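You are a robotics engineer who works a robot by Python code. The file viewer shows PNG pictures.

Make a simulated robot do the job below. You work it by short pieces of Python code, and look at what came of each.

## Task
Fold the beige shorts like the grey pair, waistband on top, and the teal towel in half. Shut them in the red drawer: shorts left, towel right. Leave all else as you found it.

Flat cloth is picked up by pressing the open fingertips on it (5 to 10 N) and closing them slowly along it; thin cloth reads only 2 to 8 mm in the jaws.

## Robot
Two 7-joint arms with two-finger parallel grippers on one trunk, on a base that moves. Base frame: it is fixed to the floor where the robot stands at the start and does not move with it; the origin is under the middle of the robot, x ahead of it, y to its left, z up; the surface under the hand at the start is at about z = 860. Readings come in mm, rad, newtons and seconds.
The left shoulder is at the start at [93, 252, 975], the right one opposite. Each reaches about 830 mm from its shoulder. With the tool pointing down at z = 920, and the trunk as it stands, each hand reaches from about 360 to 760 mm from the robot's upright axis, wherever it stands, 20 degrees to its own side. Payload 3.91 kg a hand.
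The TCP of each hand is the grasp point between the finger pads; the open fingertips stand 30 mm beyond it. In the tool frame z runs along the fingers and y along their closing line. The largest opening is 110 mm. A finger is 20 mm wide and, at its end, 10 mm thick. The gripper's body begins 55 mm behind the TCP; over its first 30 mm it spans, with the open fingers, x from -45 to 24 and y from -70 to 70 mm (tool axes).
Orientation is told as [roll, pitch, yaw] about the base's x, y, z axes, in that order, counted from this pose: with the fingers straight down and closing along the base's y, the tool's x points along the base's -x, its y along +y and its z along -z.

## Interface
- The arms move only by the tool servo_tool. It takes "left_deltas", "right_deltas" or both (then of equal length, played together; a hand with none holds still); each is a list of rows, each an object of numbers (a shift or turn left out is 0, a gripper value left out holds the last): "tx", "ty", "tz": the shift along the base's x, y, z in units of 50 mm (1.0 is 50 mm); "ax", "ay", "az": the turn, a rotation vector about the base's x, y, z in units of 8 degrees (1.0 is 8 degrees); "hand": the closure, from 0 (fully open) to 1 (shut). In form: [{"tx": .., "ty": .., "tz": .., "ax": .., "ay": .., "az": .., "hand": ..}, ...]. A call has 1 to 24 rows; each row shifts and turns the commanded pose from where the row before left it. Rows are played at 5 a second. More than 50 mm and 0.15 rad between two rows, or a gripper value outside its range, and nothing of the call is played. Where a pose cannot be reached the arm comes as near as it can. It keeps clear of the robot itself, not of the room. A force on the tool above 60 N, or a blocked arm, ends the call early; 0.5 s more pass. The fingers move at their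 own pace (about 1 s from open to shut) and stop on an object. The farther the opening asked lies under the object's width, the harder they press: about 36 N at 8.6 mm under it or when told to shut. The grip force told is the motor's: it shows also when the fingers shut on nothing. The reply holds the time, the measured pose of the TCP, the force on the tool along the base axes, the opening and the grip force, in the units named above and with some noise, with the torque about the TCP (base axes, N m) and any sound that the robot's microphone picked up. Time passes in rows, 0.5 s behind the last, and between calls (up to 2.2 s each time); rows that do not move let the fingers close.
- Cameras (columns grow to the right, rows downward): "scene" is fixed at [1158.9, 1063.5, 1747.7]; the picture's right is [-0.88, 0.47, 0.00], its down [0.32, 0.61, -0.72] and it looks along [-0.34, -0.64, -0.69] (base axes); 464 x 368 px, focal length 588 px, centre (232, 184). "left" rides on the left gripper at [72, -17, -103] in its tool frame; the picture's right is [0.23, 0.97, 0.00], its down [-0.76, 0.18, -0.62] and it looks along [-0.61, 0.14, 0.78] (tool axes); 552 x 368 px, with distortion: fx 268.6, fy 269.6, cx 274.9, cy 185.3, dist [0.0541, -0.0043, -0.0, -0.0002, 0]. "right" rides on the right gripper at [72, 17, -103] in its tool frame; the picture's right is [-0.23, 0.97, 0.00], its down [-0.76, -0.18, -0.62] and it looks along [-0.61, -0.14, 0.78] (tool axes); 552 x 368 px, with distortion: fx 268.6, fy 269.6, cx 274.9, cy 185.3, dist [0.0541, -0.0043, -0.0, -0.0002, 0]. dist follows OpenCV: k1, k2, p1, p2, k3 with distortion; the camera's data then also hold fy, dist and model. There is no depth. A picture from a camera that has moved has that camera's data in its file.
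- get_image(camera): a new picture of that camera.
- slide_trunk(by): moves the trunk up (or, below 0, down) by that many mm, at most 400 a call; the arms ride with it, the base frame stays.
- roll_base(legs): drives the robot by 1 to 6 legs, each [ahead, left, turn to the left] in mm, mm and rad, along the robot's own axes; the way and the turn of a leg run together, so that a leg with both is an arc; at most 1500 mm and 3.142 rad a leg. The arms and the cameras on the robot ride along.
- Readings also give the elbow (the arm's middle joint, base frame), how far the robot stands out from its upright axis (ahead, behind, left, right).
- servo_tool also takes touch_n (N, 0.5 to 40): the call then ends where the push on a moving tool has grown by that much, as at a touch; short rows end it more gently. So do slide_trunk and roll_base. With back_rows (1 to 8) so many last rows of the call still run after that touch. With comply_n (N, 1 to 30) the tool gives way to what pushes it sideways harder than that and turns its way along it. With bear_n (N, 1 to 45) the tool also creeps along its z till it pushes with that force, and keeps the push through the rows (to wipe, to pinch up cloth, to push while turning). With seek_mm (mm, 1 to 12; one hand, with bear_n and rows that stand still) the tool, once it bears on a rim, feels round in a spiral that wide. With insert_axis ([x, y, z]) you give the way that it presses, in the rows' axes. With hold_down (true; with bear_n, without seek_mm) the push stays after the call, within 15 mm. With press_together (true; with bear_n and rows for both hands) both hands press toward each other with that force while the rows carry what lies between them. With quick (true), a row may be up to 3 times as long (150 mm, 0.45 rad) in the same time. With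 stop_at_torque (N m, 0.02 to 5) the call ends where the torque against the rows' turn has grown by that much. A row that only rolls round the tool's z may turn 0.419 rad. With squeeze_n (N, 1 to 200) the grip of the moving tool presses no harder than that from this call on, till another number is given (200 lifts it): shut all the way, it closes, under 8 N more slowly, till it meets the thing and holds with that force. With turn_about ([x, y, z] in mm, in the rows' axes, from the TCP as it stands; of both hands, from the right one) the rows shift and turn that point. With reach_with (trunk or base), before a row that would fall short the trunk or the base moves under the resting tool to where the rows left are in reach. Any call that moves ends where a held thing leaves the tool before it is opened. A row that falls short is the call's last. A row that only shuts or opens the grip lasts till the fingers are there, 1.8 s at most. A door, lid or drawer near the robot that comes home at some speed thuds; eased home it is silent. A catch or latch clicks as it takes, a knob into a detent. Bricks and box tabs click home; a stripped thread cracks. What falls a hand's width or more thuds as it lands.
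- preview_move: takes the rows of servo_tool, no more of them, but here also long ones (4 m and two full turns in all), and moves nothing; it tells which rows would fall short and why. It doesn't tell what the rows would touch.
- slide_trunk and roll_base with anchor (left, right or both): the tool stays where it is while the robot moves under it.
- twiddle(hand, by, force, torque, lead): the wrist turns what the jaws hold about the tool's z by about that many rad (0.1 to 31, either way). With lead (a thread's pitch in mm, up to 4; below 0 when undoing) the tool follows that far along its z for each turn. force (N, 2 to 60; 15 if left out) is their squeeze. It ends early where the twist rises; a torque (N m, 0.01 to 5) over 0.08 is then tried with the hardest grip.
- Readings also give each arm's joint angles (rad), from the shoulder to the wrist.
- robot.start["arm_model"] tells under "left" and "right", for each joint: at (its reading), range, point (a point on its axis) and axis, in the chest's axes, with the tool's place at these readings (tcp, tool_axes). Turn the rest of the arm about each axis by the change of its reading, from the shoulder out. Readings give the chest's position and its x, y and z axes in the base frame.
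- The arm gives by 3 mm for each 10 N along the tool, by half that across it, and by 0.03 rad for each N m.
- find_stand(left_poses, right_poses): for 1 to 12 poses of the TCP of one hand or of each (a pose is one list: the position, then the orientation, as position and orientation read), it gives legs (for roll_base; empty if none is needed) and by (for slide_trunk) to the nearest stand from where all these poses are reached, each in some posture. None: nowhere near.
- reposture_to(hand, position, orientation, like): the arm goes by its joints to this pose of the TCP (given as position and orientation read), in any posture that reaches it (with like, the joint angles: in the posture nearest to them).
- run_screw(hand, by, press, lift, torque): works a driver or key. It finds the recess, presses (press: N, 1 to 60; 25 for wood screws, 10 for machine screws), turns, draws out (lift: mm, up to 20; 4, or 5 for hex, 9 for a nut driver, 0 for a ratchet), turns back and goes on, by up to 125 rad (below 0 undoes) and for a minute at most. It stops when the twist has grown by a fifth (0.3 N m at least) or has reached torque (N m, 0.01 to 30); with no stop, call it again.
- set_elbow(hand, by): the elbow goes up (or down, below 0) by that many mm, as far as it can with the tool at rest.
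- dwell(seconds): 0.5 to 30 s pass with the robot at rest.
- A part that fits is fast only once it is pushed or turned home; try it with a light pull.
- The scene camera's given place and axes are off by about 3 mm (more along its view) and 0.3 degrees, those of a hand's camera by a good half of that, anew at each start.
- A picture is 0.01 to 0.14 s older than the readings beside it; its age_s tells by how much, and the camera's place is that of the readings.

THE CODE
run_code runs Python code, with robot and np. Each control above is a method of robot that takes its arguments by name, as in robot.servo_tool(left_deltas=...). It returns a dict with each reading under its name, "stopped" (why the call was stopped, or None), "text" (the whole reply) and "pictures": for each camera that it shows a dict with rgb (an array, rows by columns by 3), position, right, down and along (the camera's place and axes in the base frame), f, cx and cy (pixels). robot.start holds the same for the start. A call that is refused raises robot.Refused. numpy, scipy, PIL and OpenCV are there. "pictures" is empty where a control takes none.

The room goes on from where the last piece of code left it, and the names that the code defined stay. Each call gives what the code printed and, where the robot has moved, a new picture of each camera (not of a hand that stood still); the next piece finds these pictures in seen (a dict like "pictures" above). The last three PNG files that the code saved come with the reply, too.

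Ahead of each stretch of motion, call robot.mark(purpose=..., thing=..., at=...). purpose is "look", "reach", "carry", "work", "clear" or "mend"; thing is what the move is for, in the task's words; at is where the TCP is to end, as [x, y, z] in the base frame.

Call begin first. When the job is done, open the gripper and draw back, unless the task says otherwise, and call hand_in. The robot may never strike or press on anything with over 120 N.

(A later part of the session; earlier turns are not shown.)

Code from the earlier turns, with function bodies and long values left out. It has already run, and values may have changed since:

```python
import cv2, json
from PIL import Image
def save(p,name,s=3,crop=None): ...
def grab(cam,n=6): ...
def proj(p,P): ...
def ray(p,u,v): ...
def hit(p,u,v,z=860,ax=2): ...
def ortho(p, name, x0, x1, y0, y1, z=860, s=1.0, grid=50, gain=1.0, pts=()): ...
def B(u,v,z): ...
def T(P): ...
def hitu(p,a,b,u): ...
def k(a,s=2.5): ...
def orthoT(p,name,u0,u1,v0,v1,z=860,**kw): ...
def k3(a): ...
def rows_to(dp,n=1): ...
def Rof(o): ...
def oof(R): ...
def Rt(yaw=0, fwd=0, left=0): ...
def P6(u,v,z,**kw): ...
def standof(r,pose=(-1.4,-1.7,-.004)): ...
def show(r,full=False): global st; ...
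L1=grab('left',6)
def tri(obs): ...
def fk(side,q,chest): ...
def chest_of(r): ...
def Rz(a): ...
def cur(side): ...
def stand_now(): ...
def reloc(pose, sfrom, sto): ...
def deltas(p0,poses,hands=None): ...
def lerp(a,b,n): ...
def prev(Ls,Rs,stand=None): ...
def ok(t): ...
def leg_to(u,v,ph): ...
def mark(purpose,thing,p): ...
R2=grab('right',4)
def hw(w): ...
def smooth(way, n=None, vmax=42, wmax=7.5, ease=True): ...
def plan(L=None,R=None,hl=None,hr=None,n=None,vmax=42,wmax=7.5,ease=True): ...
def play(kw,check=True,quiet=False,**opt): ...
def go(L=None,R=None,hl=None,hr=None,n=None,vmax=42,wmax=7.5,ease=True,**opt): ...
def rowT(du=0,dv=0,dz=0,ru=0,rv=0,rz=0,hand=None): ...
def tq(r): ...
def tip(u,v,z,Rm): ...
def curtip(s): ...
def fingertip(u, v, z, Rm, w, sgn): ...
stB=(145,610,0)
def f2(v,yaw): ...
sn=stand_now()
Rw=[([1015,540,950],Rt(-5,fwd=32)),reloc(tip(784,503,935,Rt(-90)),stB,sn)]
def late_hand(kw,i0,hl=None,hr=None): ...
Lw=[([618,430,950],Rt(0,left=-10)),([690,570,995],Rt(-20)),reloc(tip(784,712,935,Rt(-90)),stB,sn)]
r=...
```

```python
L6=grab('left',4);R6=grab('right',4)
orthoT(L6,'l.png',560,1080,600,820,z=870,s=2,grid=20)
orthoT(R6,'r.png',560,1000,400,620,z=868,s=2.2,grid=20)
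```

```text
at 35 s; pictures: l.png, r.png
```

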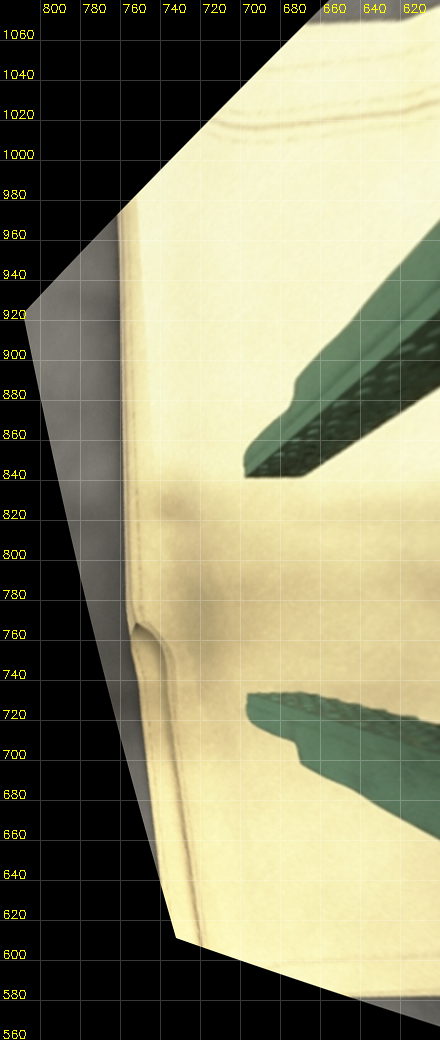

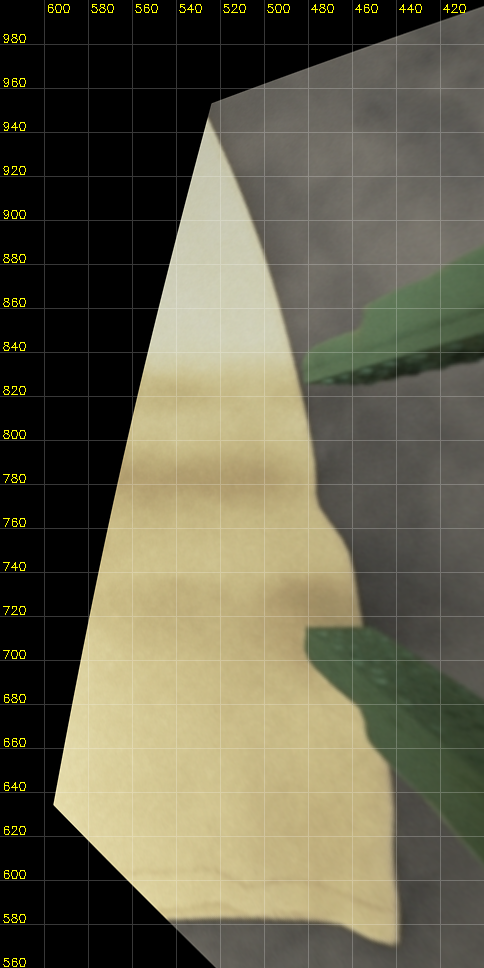

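```python
mark('reach','beige shorts',(784,720,898))
go(L=[tip(784,719,872,Rt(-90))],R=[tip(784,504,871,Rt(-90))],vmax=30,quiet=True)
r=robot.servo_tool(left_deltas=[{}]*4,right_deltas=[{}]*4,bear_n=8);show(r);tq(r)
```

```text
t 37.3 base [144.2 608.6] 0.7 chest z 1149.7
  left [783.3 719.5 898.2] zdir [0.0, 0.0, -1.0] ydir [1.0, 0.0, 0.0] F [0.4 0.8 6.5] w 70.0 g 0.2 q [1.904, 0.185, -1.492, 0.92, 1.438, -1.538, -0.846]
  right [783.3 504.7 891.7] zdir [0.0, 0.0, -1.0] ydir [1.0, 0.0, 0.0] F [ 0.9 -0.7  6.1] w 70.0 g 0.1 q [1.854, 0.222, -1.407, 0.96, -1.784, 1.569, -0.834]
  > left joints allow a turn about the tool's z of: [2.094, -3.84]
  > right joints allow a turn about the tool's z of: [3.84, -2.094]
torque {'left': [-0.02, -0.04, 0.01], 'right': [0.03, 0.08, 0.01]}
at 37 s; pictures: scene, right, left
```

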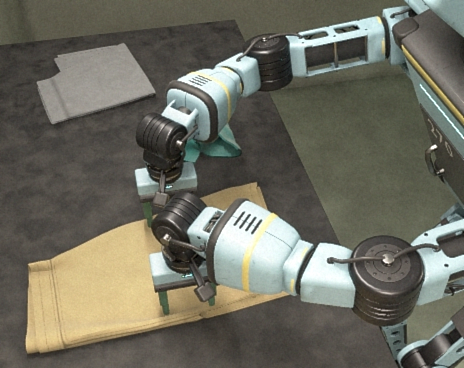

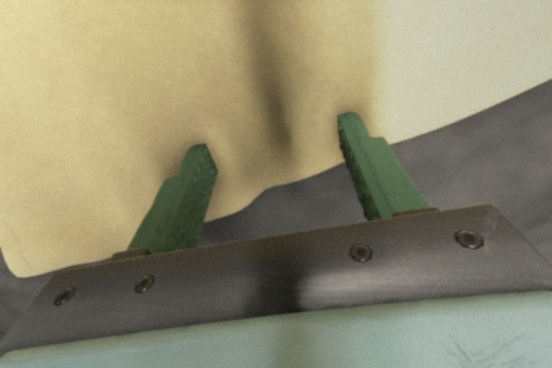

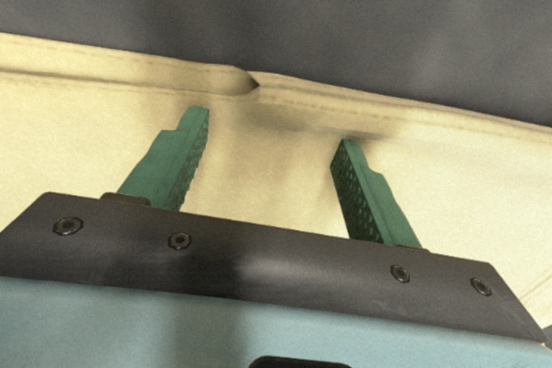

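```python
mark('work','beige shorts',(784,720,898))
rows=[rowT(hand=hw(w)) for w in (70,63,56,49,42,35,28,21,14,0,0,0)]
r=robot.servo_tool(left_deltas=rows,right_deltas=rows,bear_n=9);show(r);tq(r)
L7=grab('left',4);R7=grab('right',4)
save(L7,'l.png',5,(150,20,400,200));save(R7,'r.png',5,(150,70,400,250))
```

```text
t 46.4 base [144.2 608.6] 0.7 chest z 1149.5
  left [783.  718.3 898.3] zdir [0.0, -0.01, -1.0] ydir [1.0, -0.0, 0.0] F [ 0.6 -0.4  9.7] w 7.5 g 30.9 q [1.901, 0.187, -1.482, 0.923, 1.435, -1.536, -0.853]
  right [783.4 505.6 892. ] zdir [0.0, 0.0, -1.0] ydir [1.0, 0.0, 0.0] F [-0.9  0.8  8.3] w 8.5 g 12.8 q [1.855, 0.213, -1.408, 0.949, -1.782, 1.573, -0.843]
  > left joints allow a turn about the tool's z of: [2.094, -3.84]
  > right joints allow a turn about the tool's z of: [3.84, -2.094]
torque {'left': [-0.06, 0.04, 0.01], 'right': [0.02, 0.06, -0.01]}
at 47 s; pictures: scene, right, left, l.png, r.png
```

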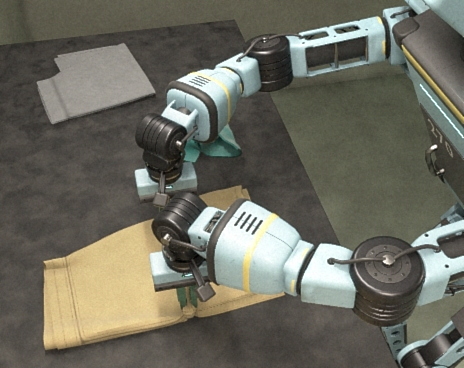

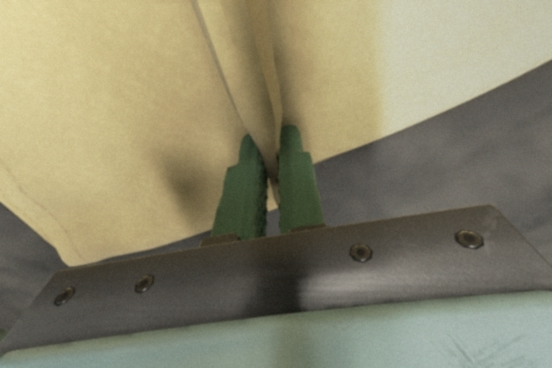

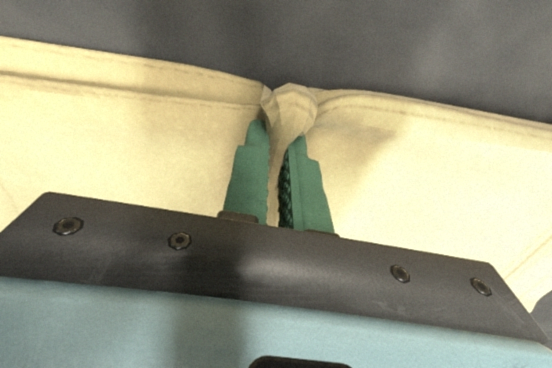

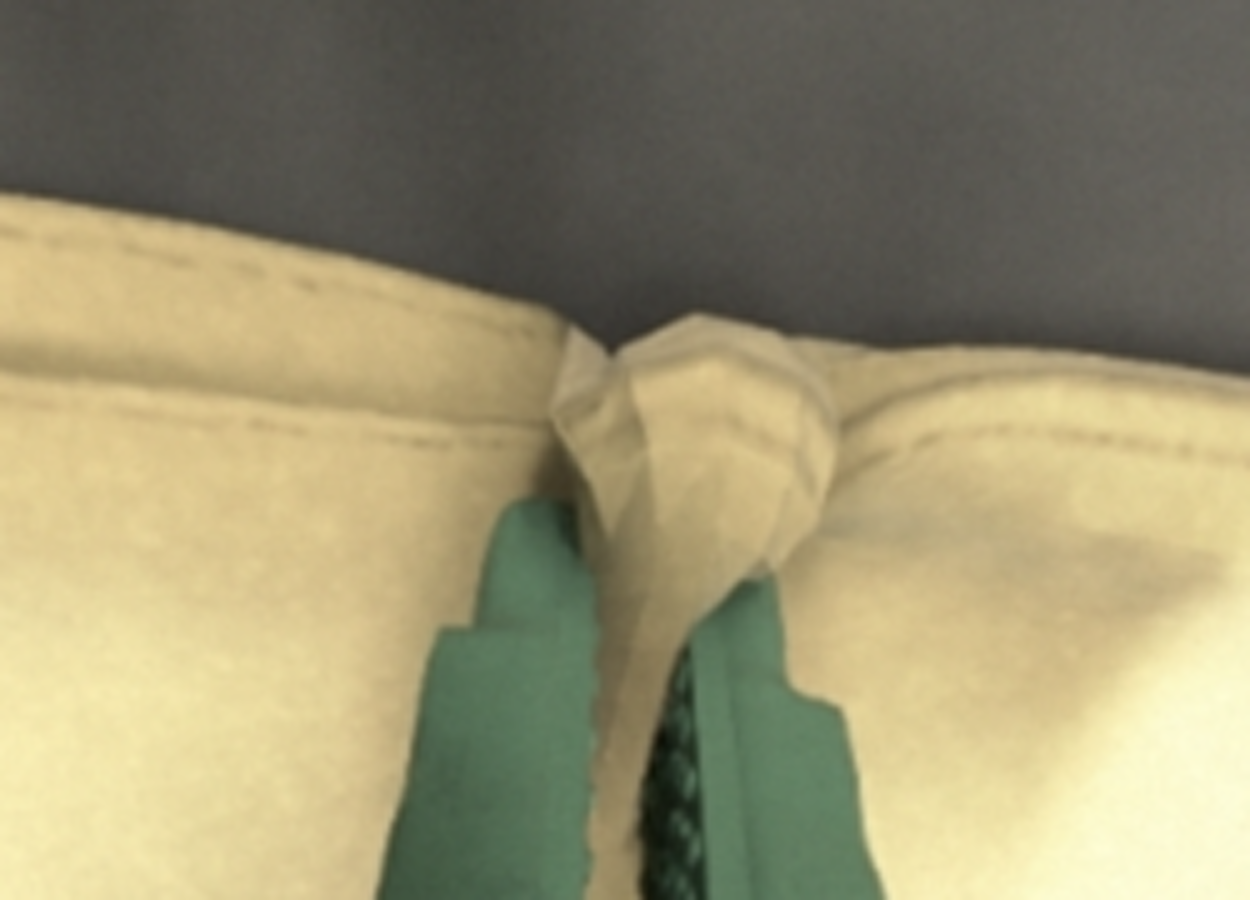

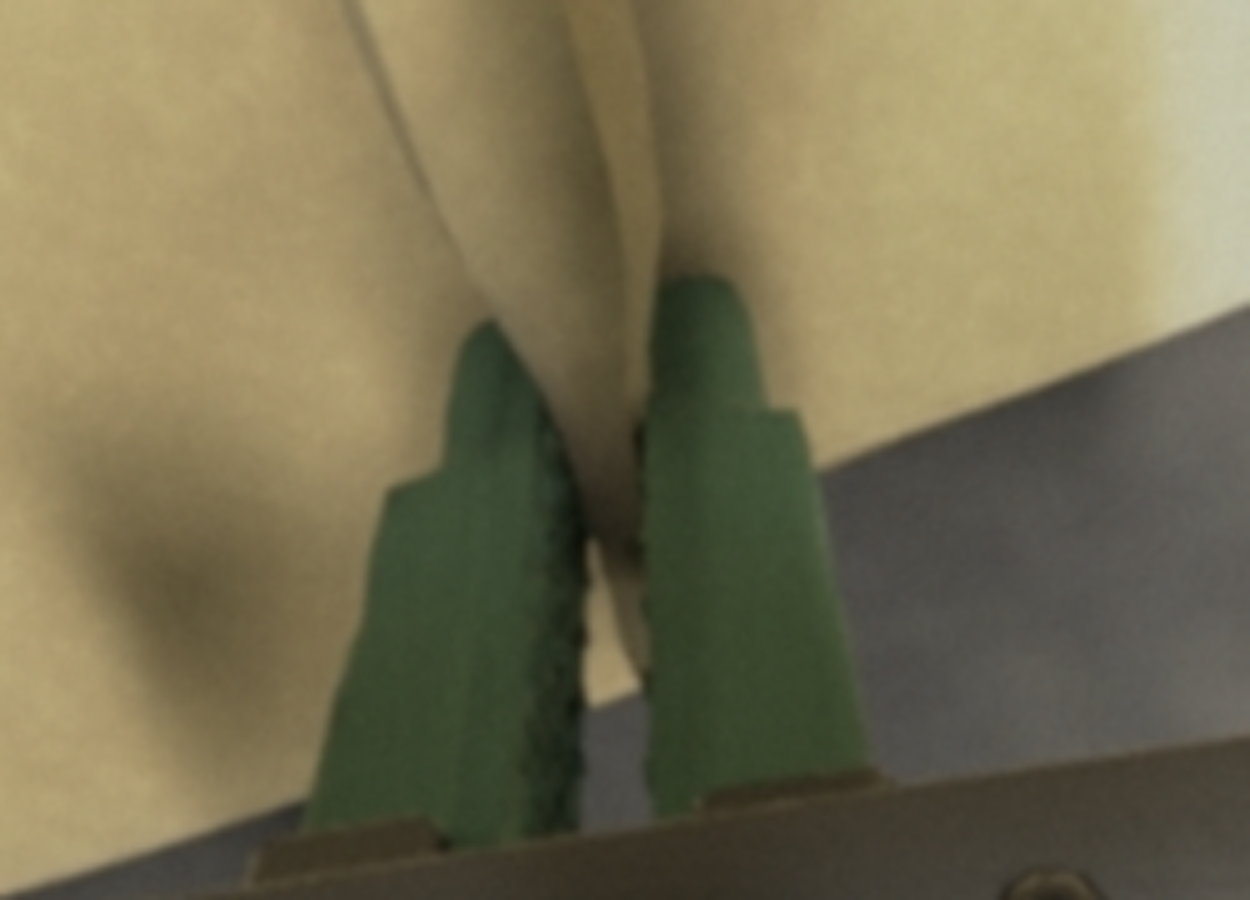

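```python
def up2(v,dz): return [tip(790,v,970+dz,Rt(-90,fwd=4)),tip(803,v,1072+dz,Rt(-90,fwd=14))]
mark('work','beige shorts',(560,720,900))
go(L=up2(719,0),R=up2(505,-5),vmax=28)
save(grab('scene',3),'s.png',3)
```

```text
t 49.4 base [144.2 608.6] 0.7 chest z 1150.3
  left [ 795.7  719.2 1095.8] zdir [0.24, 0.01, -0.97] ydir [0.97, 0.0, 0.24] F [ 0.2 -2.9 -1.1] w 7.1 g 30.1 q [2.185, 0.234, -1.379, 1.059, 1.408, -1.682, -0.77]
  right [ 795.9  504.6 1091.2] zdir [0.24, -0.0, -0.97] ydir [0.97, -0.0, 0.24] F [-0.4  2.8 -1.1] w 8.2 g 12.1 q [2.145, 0.274, -1.325, 1.112, -1.78, 1.705, -0.749]
  > left joints allow a turn about the tool's z of: [2.094, -3.84]
  > right joints allow a turn about the tool's z of: [3.84, -2.269]
at 50 s; pictures: scene, right, left, s.png
```

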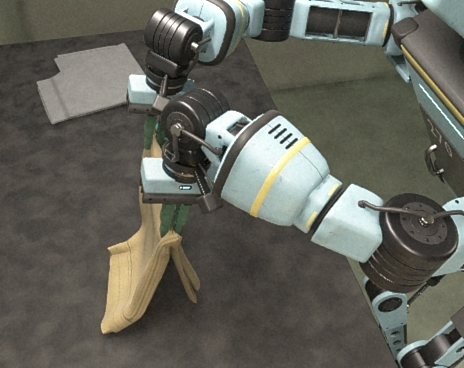

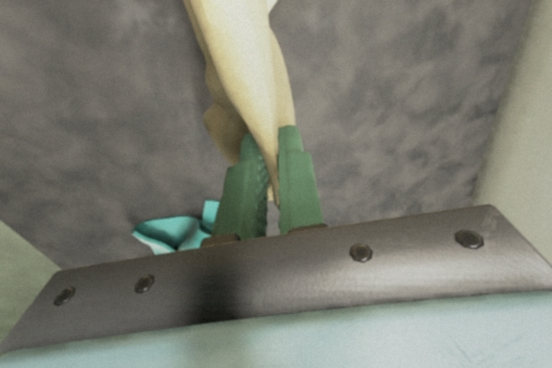

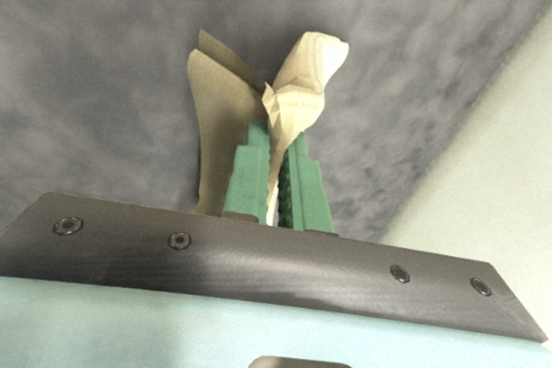

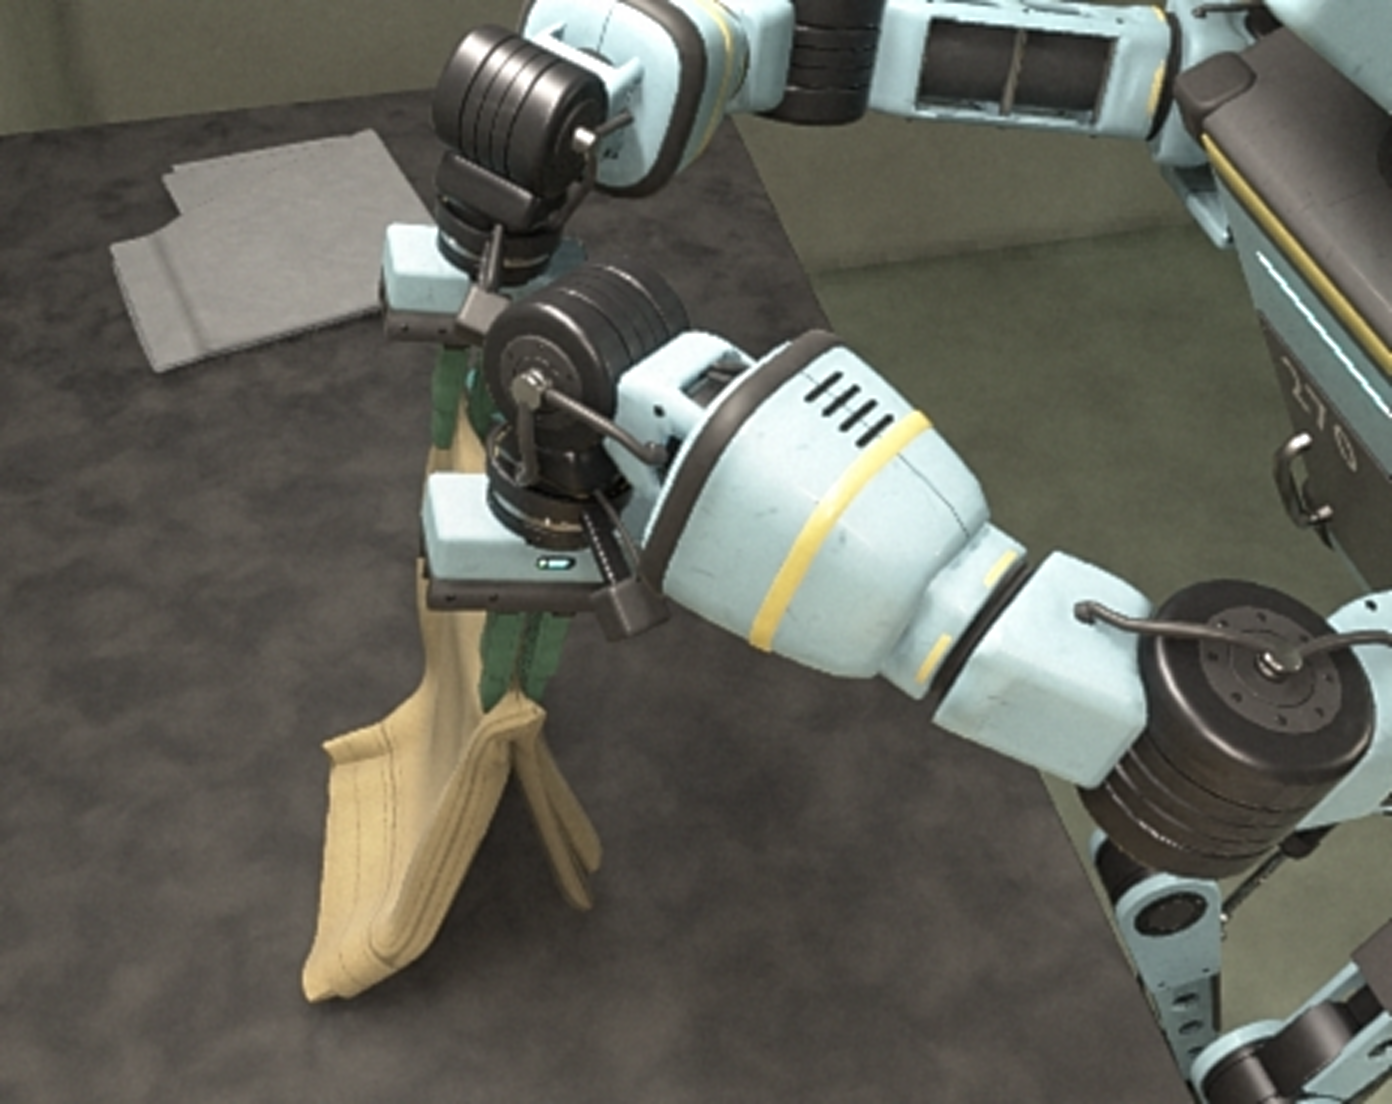

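```python
S7=grab('scene',3);L7=grab('left',3);R7=grab('right',3)
print(tri([(S7,k3(588),k3(908)),(L7,200,29)]),tri([(S7,k3(598),k3(868)),(L7,190,52)]))
print(tri([(S7,k3(315),k3(998)),(L7,345,40)]))
save(R7,'r.png',5,(120,0,360,260))
```

```text
(array([770.3, 731.5, 888.9]), [2.0, 2.0]) (array([761.1, 712.9, 900.2]), [1.5, 1.5])
(array([931.4, 747.6, 873. ]), [1.9, 1.9])
at 52 s; pictures: r.png
```

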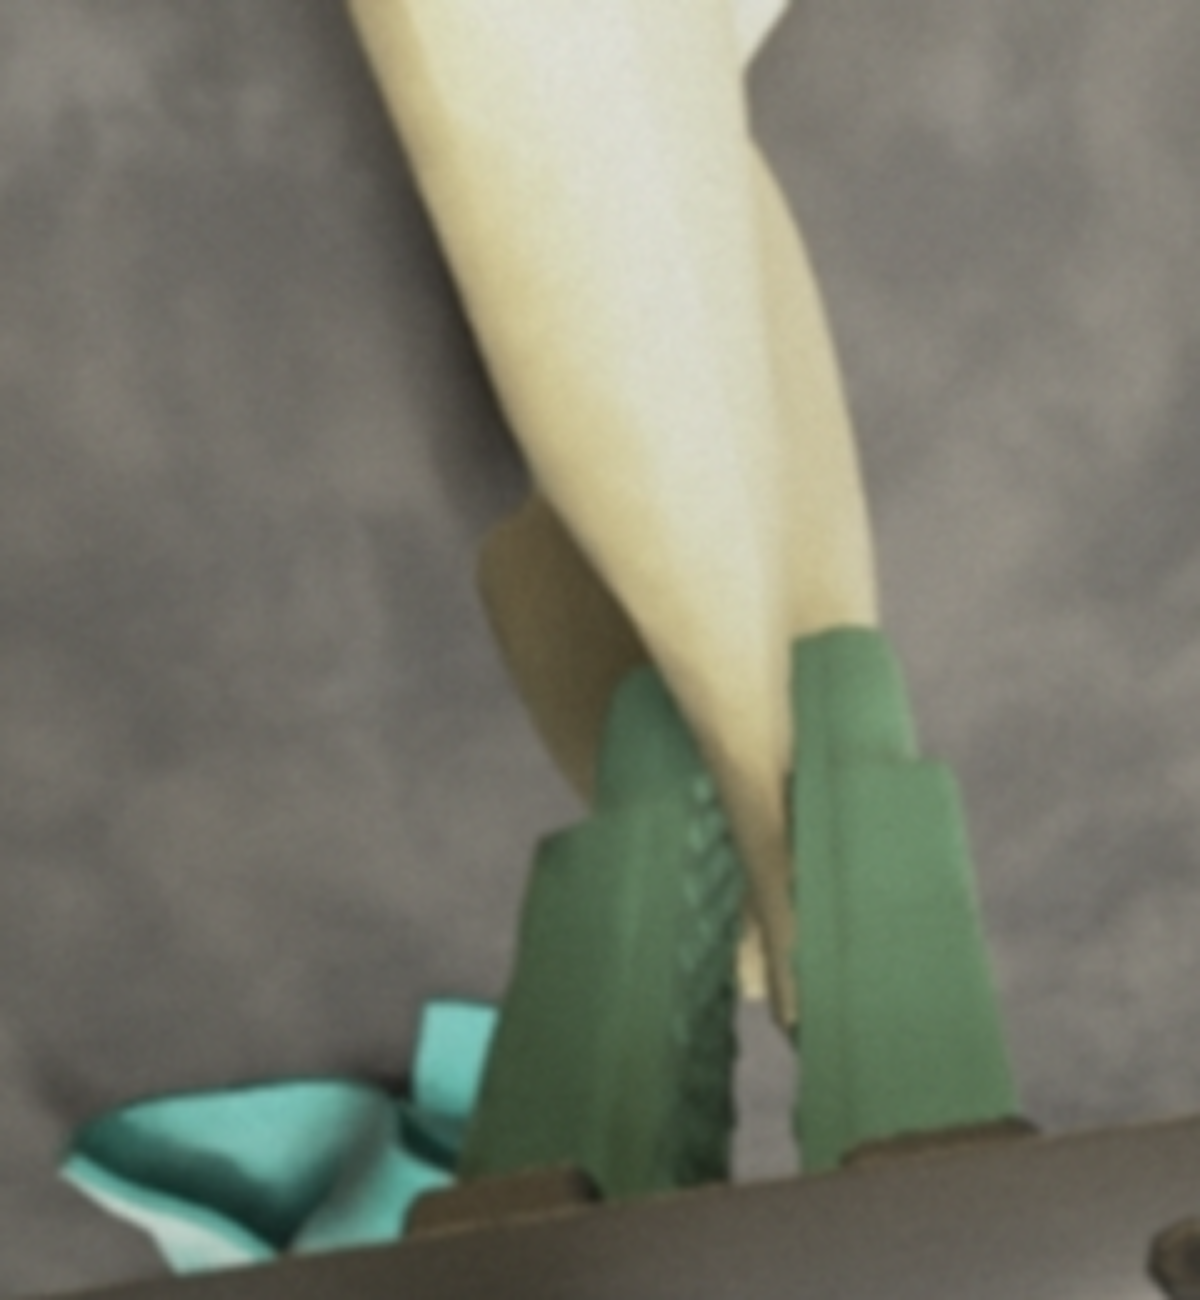

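```python
def dn2(v,dz): return [tip(u,v,z+dz,Rt(-90,fwd=f)) for u,z,f in [(795,1036,17),(762,1022,20),(712,1010,25),(660,980,31),(603,930,38),(562,878,45)]]
go(L=dn2(718.5,0),R=dn2(505.5,-5),hl=1,hr=1,vmax=24)
S8=grab('scene',3);save(S8,'s.png',3)
```

```text
t 56.2 base [144.2 608.6] 0.7 chest z 1149.0
  left [540.  719.2 899.7] zdir [0.71, -0.0, -0.7] ydir [0.7, 0.01, 0.71] F [ 0.2 -3.1  0.2] w 7.1 g 29.6 q [1.827, 0.536, -1.834, 2.466, 0.435, -1.775, 0.346]
  right [539.7 505.6 894.1] zdir [0.71, 0.0, -0.71] ydir [0.71, -0.0, 0.71] F [0.4 3.8 1.6] w 8.2 g 11.8 q [1.813, 0.553, -1.847, 2.475, -2.726, 1.784, 0.356]
  > left joints allow a turn about the tool's z of: [4.189, -4.189]
  > right joints allow a turn about the tool's z of: [2.793, -4.189]
at 56 s; pictures: scene, right, left, s.png
```

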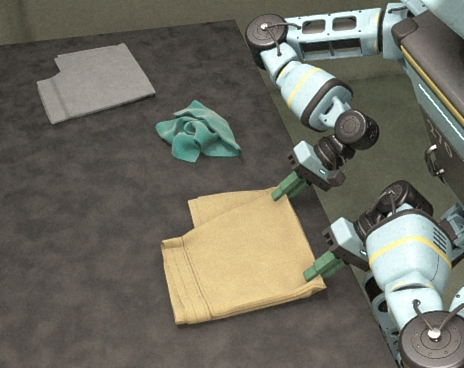

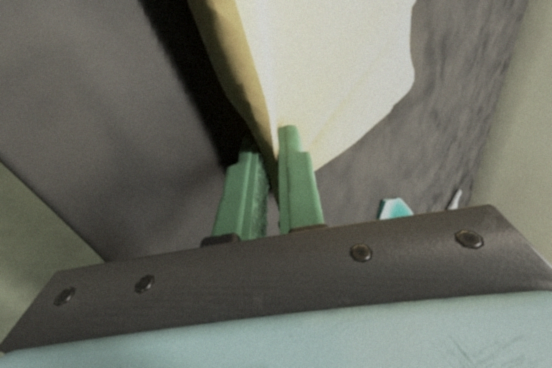

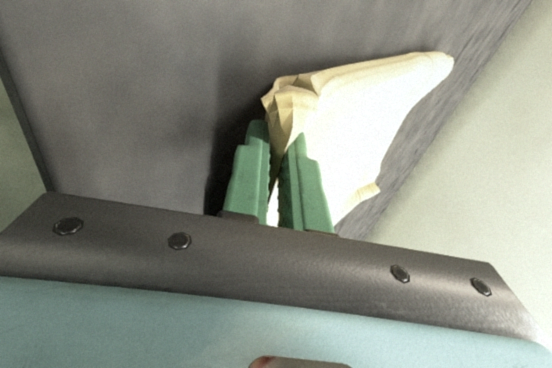

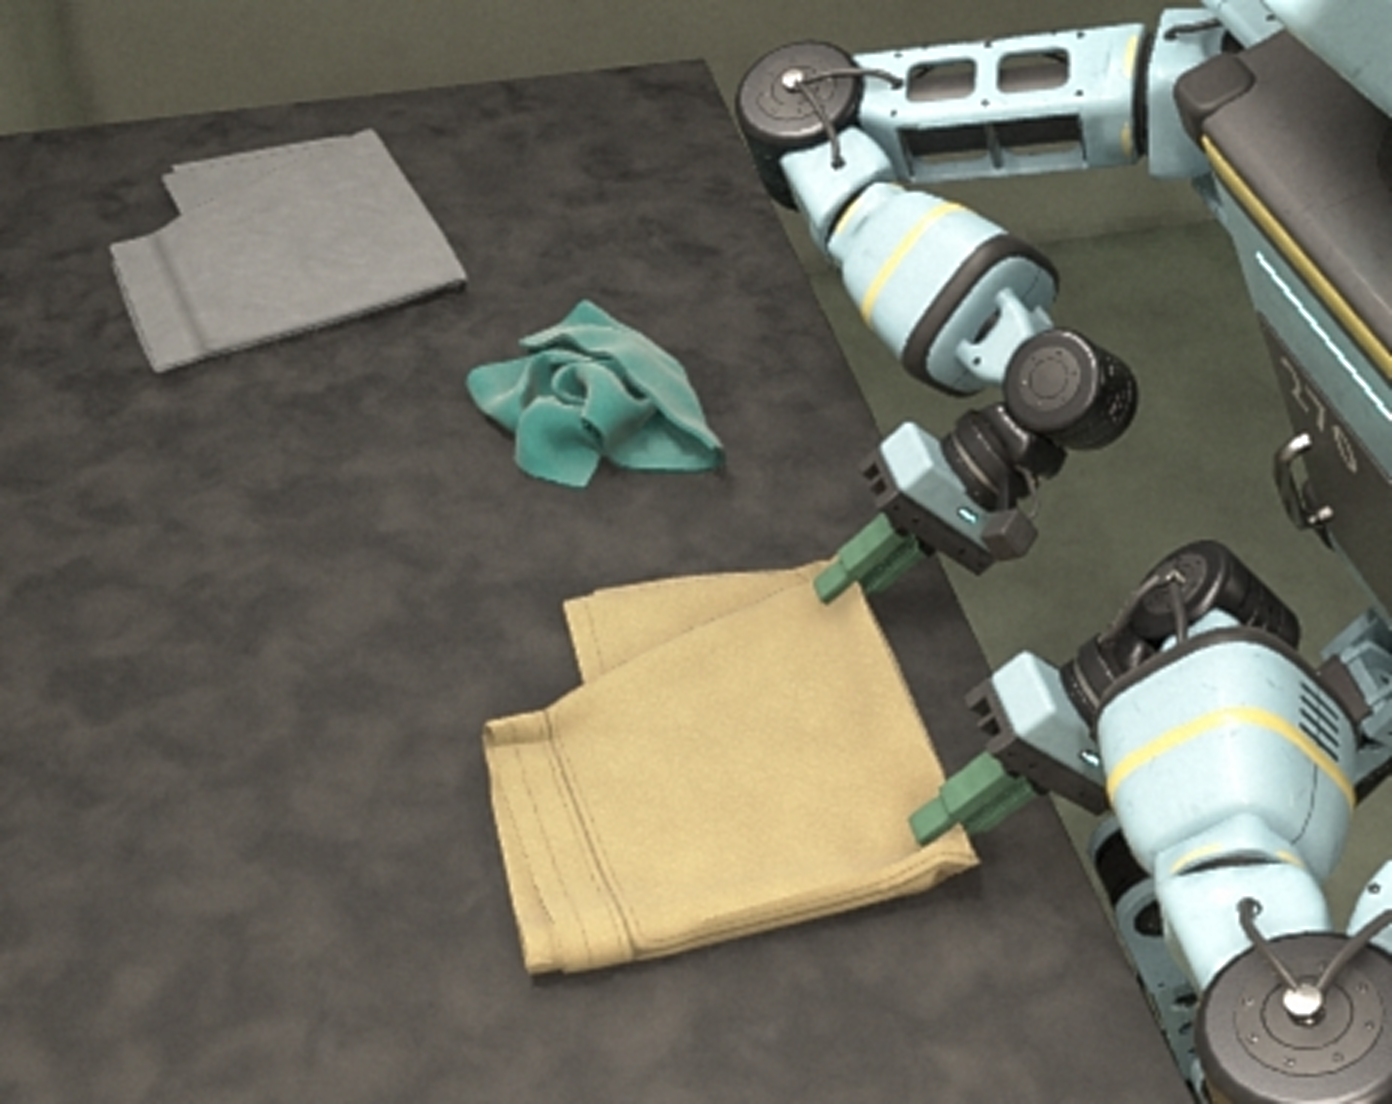

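```python
Lt=seen['left']
S8=grab('scene',16)
def sharp(im,s,crop,amt=1.0):
    a=im[crop[1]:crop[3],crop[0]:crop[2]].astype(np.float32)
    a=cv2.resize(a,None,fx=s,fy=s,interpolation=cv2.INTER_LANCZOS4)
    b=cv2.GaussianBlur(a,(0,0),s*1.0)
    return np.clip(a+amt*(a-b),0,255).astype(np.uint8)
Image.fromarray(sharp(S8['rgb'],12,(148,92,250,170))).save('s.png')
Image.fromarray(sharp(R2['rgb'],6,(0,0,190,145))).save('r.png')
Image.fromarray(sharp(L1['rgb'],5,(20,95,250,225))).save('l.png')
```

```text
at 56 s; pictures: s.png, r.png, l.png
```

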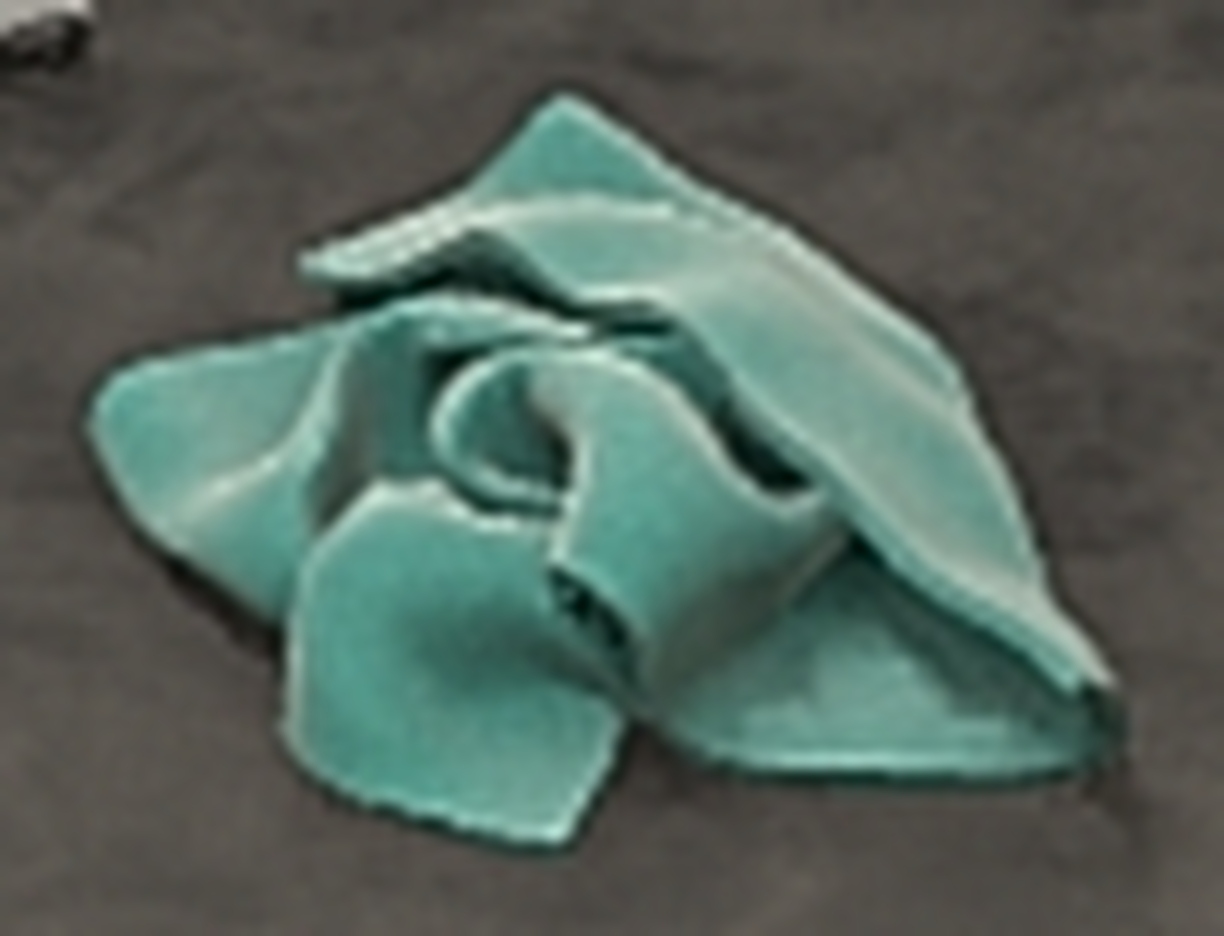

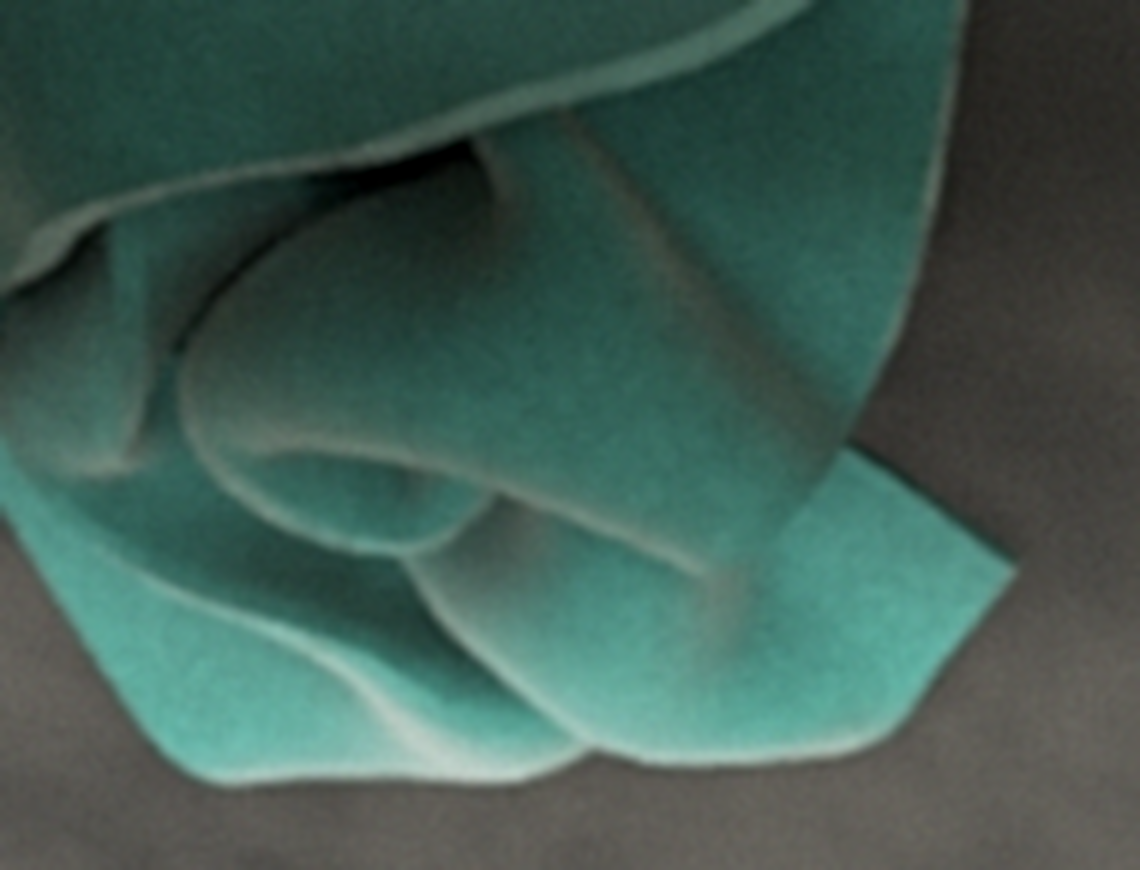

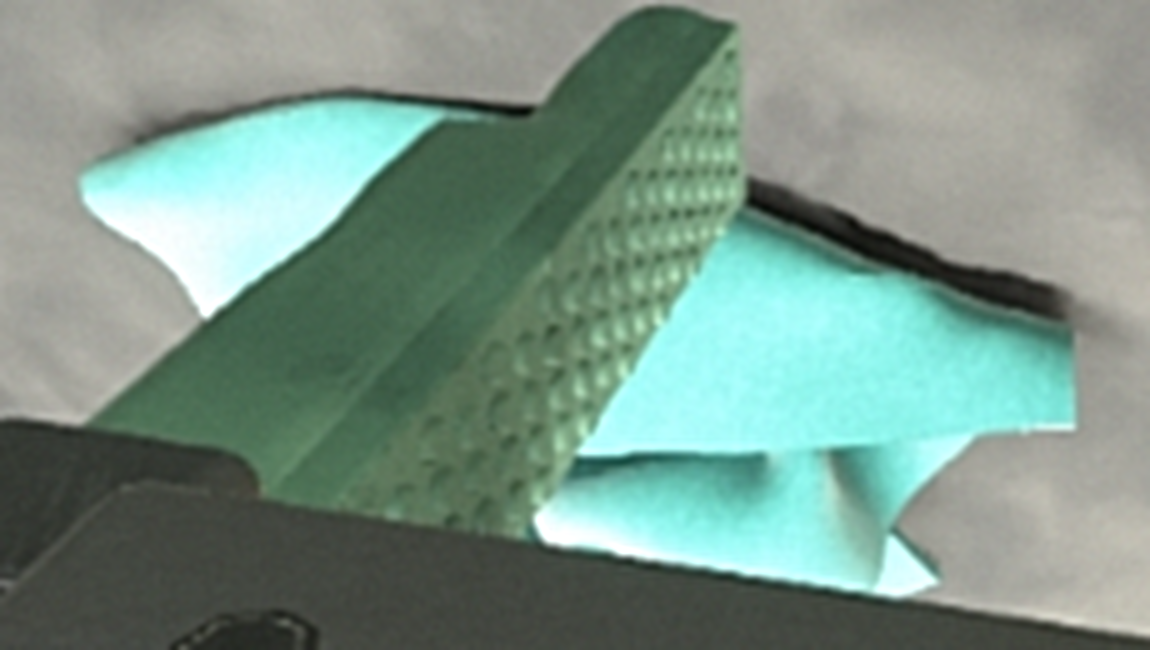

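```python
stC=(170,235,0);sn=stand_now()
def rel(side,v,dz,hover):
    p=curtip(side);Rm=cur(side)[1]
    low=p-(7/2+5)*T(Rm[:,1])
    P=[fingertip(*low,Rt(-90,fwd=45),20,-1),fingertip(*(low+[-2,0,0]),Rt(-90,fwd=44),34,-1)]
    w=[P[-1],fingertip(low[0]-26,v,low[2]+5,Rt(-90,fwd=36),40,-1),fingertip(low[0]-48,v,low[2]+28,Rt(-88,fwd=27),40,-1),tip(525,v,965+dz,Rt(-78,fwd=14)),reloc(hover,stC,sn)]
    return P,w
Pl,wl=rel('left',719,0,tip(598,345,970,Rt(-55)))
Pr,wr=rel('right',505,-5,tip(715,185,965,Rt(-55)))
n=max(smooth(wl),smooth(wr))+2
hs=[hw(20),hw(34)]+[hw(40)]*n
kw=dict(left_deltas=deltas(cur('left'),Pl+smooth(wl,n),hs),right_deltas=deltas(cur('right'),Pr+smooth(wr,n),hs))
mark('clear','beige shorts',wl[-1][0])
r=play(kw)
if r and not r['stopped']:
    S9=grab('scene',4);save(S9,'s.png',3)
    mark('reach','teal towel',(598,345,1000))
    r=robot.roll_base(legs=[leg_to(*stC)]);show(r)
```

```text
t 59.7 base [144.2 608.6] 0.7 chest z 1149.5
  left [571.7 723.3 999.1] zdir [-0.0, 0.01, -1.0] ydir [0.82, 0.58, 0.0] F [-0.  -0.3 -0.2] w 39.8 g 0.0 q [1.991, 0.553, -1.375, 1.995, 1.616, -1.751, 0.478]
  right [690.3 563.8 994.3] zdir [0.0, -0.0, -1.0] ydir [0.81, 0.58, -0.0] F [0.1 0.  0.2] w 40.5 g 0.0 q [2.044, 0.286, -1.456, 1.422, -1.58, 1.693, -1.044]
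  > left joints allow a turn about the tool's z of: [3.491, -2.443]
  > right joints allow a turn about the tool's z of: [4.014, -1.92]
t 63.9 base [170.7 244.5] -0.3 chest z 1149.9
  left [598.  347.7 999.2] zdir [-0.0, 0.01, -1.0] ydir [0.83, 0.56, 0.0] F [-0.1  0.2  0.1] w 39.8 g 0.0 q [1.993, 0.555, -1.375, 1.995, 1.616, -1.751, 0.476]
  right [713.8 186.1 994.3] zdir [0.0, -0.0, -1.0] ydir [0.82, 0.57, -0.0] F [-0.   0.1  0.1] w 40.5 g 0.1 q [2.044, 0.286, -1.456, 1.422, -1.58, 1.693, -1.052]
at 64 s; pictures: scene, right, left, s.png
```

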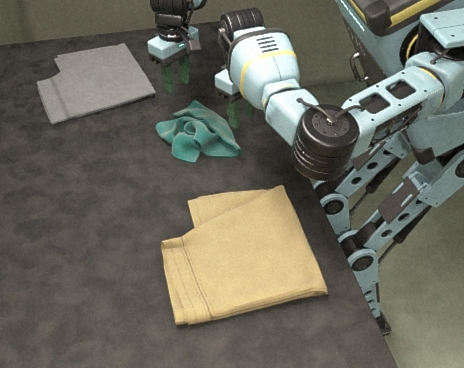

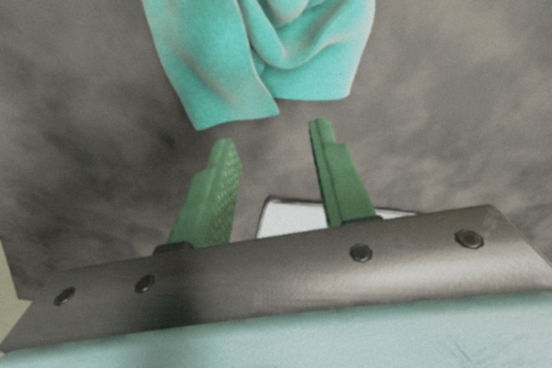

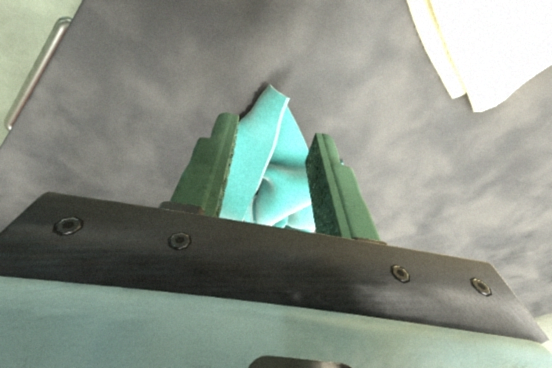

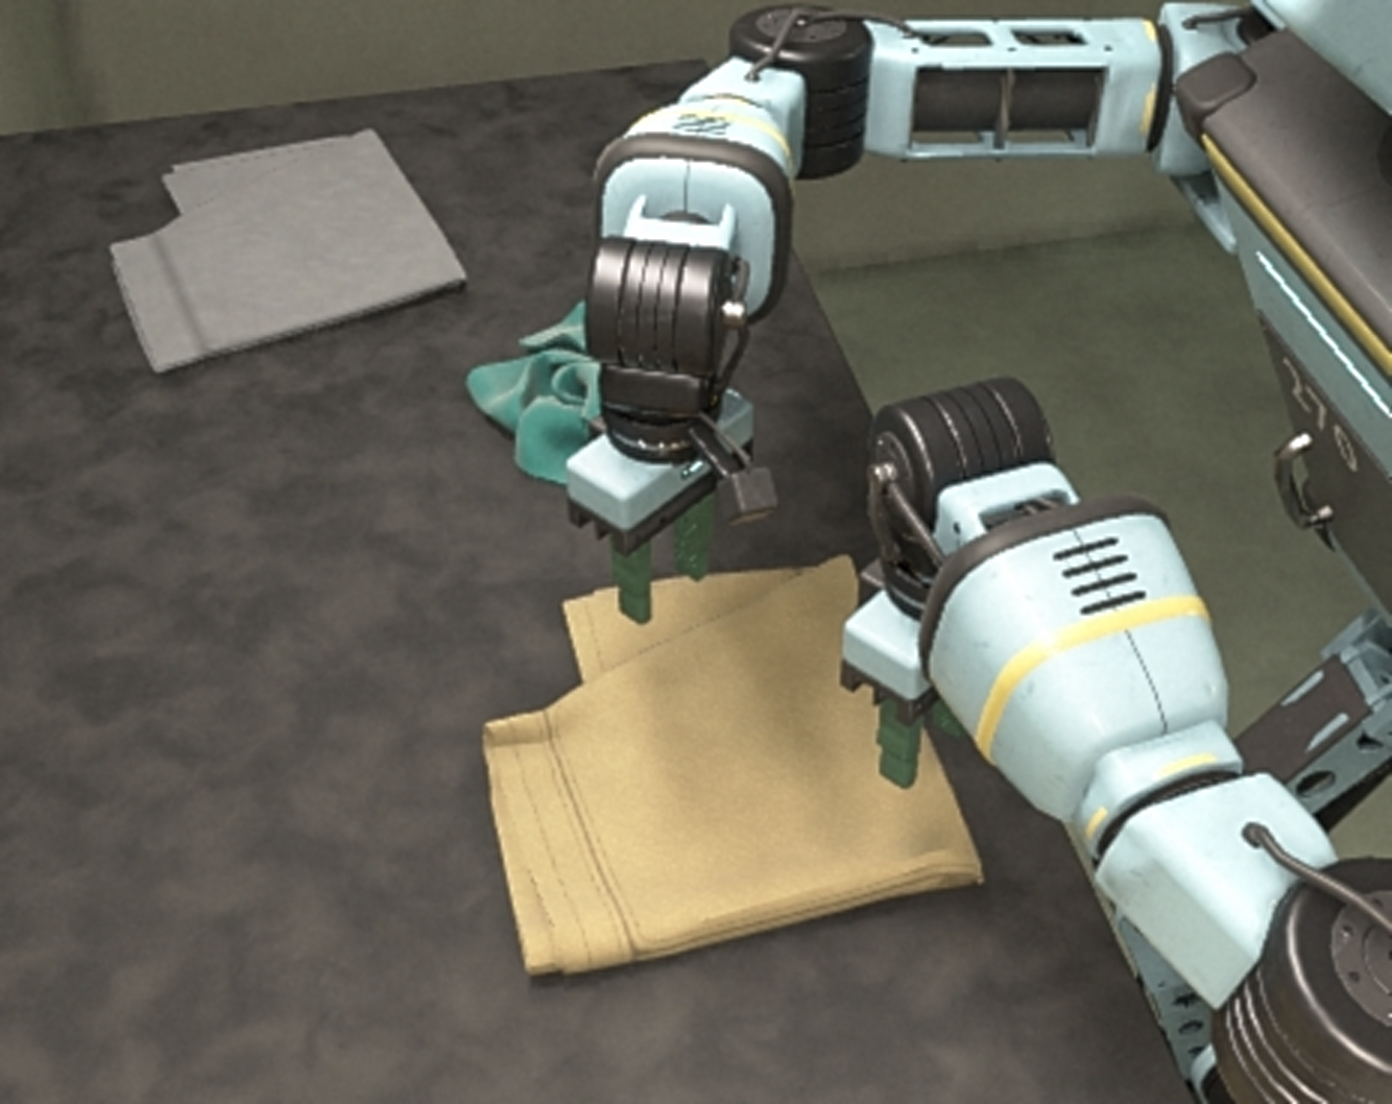

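```python
L9=grab('left',6);R9=grab('right',6);S9=grab('scene',8)
Image.fromarray(sharp(R9['rgb'],5,(130,0,390,160))).save('r.png')
Image.fromarray(sharp(L9['rgb'],7,(200,70,350,240))).save('l.png')
orthoT(S9,'o.png',460,1100,-260,820,z=870,s=1.3)
```

```text
at 64 s; pictures: r.png, l.png, o.png
```

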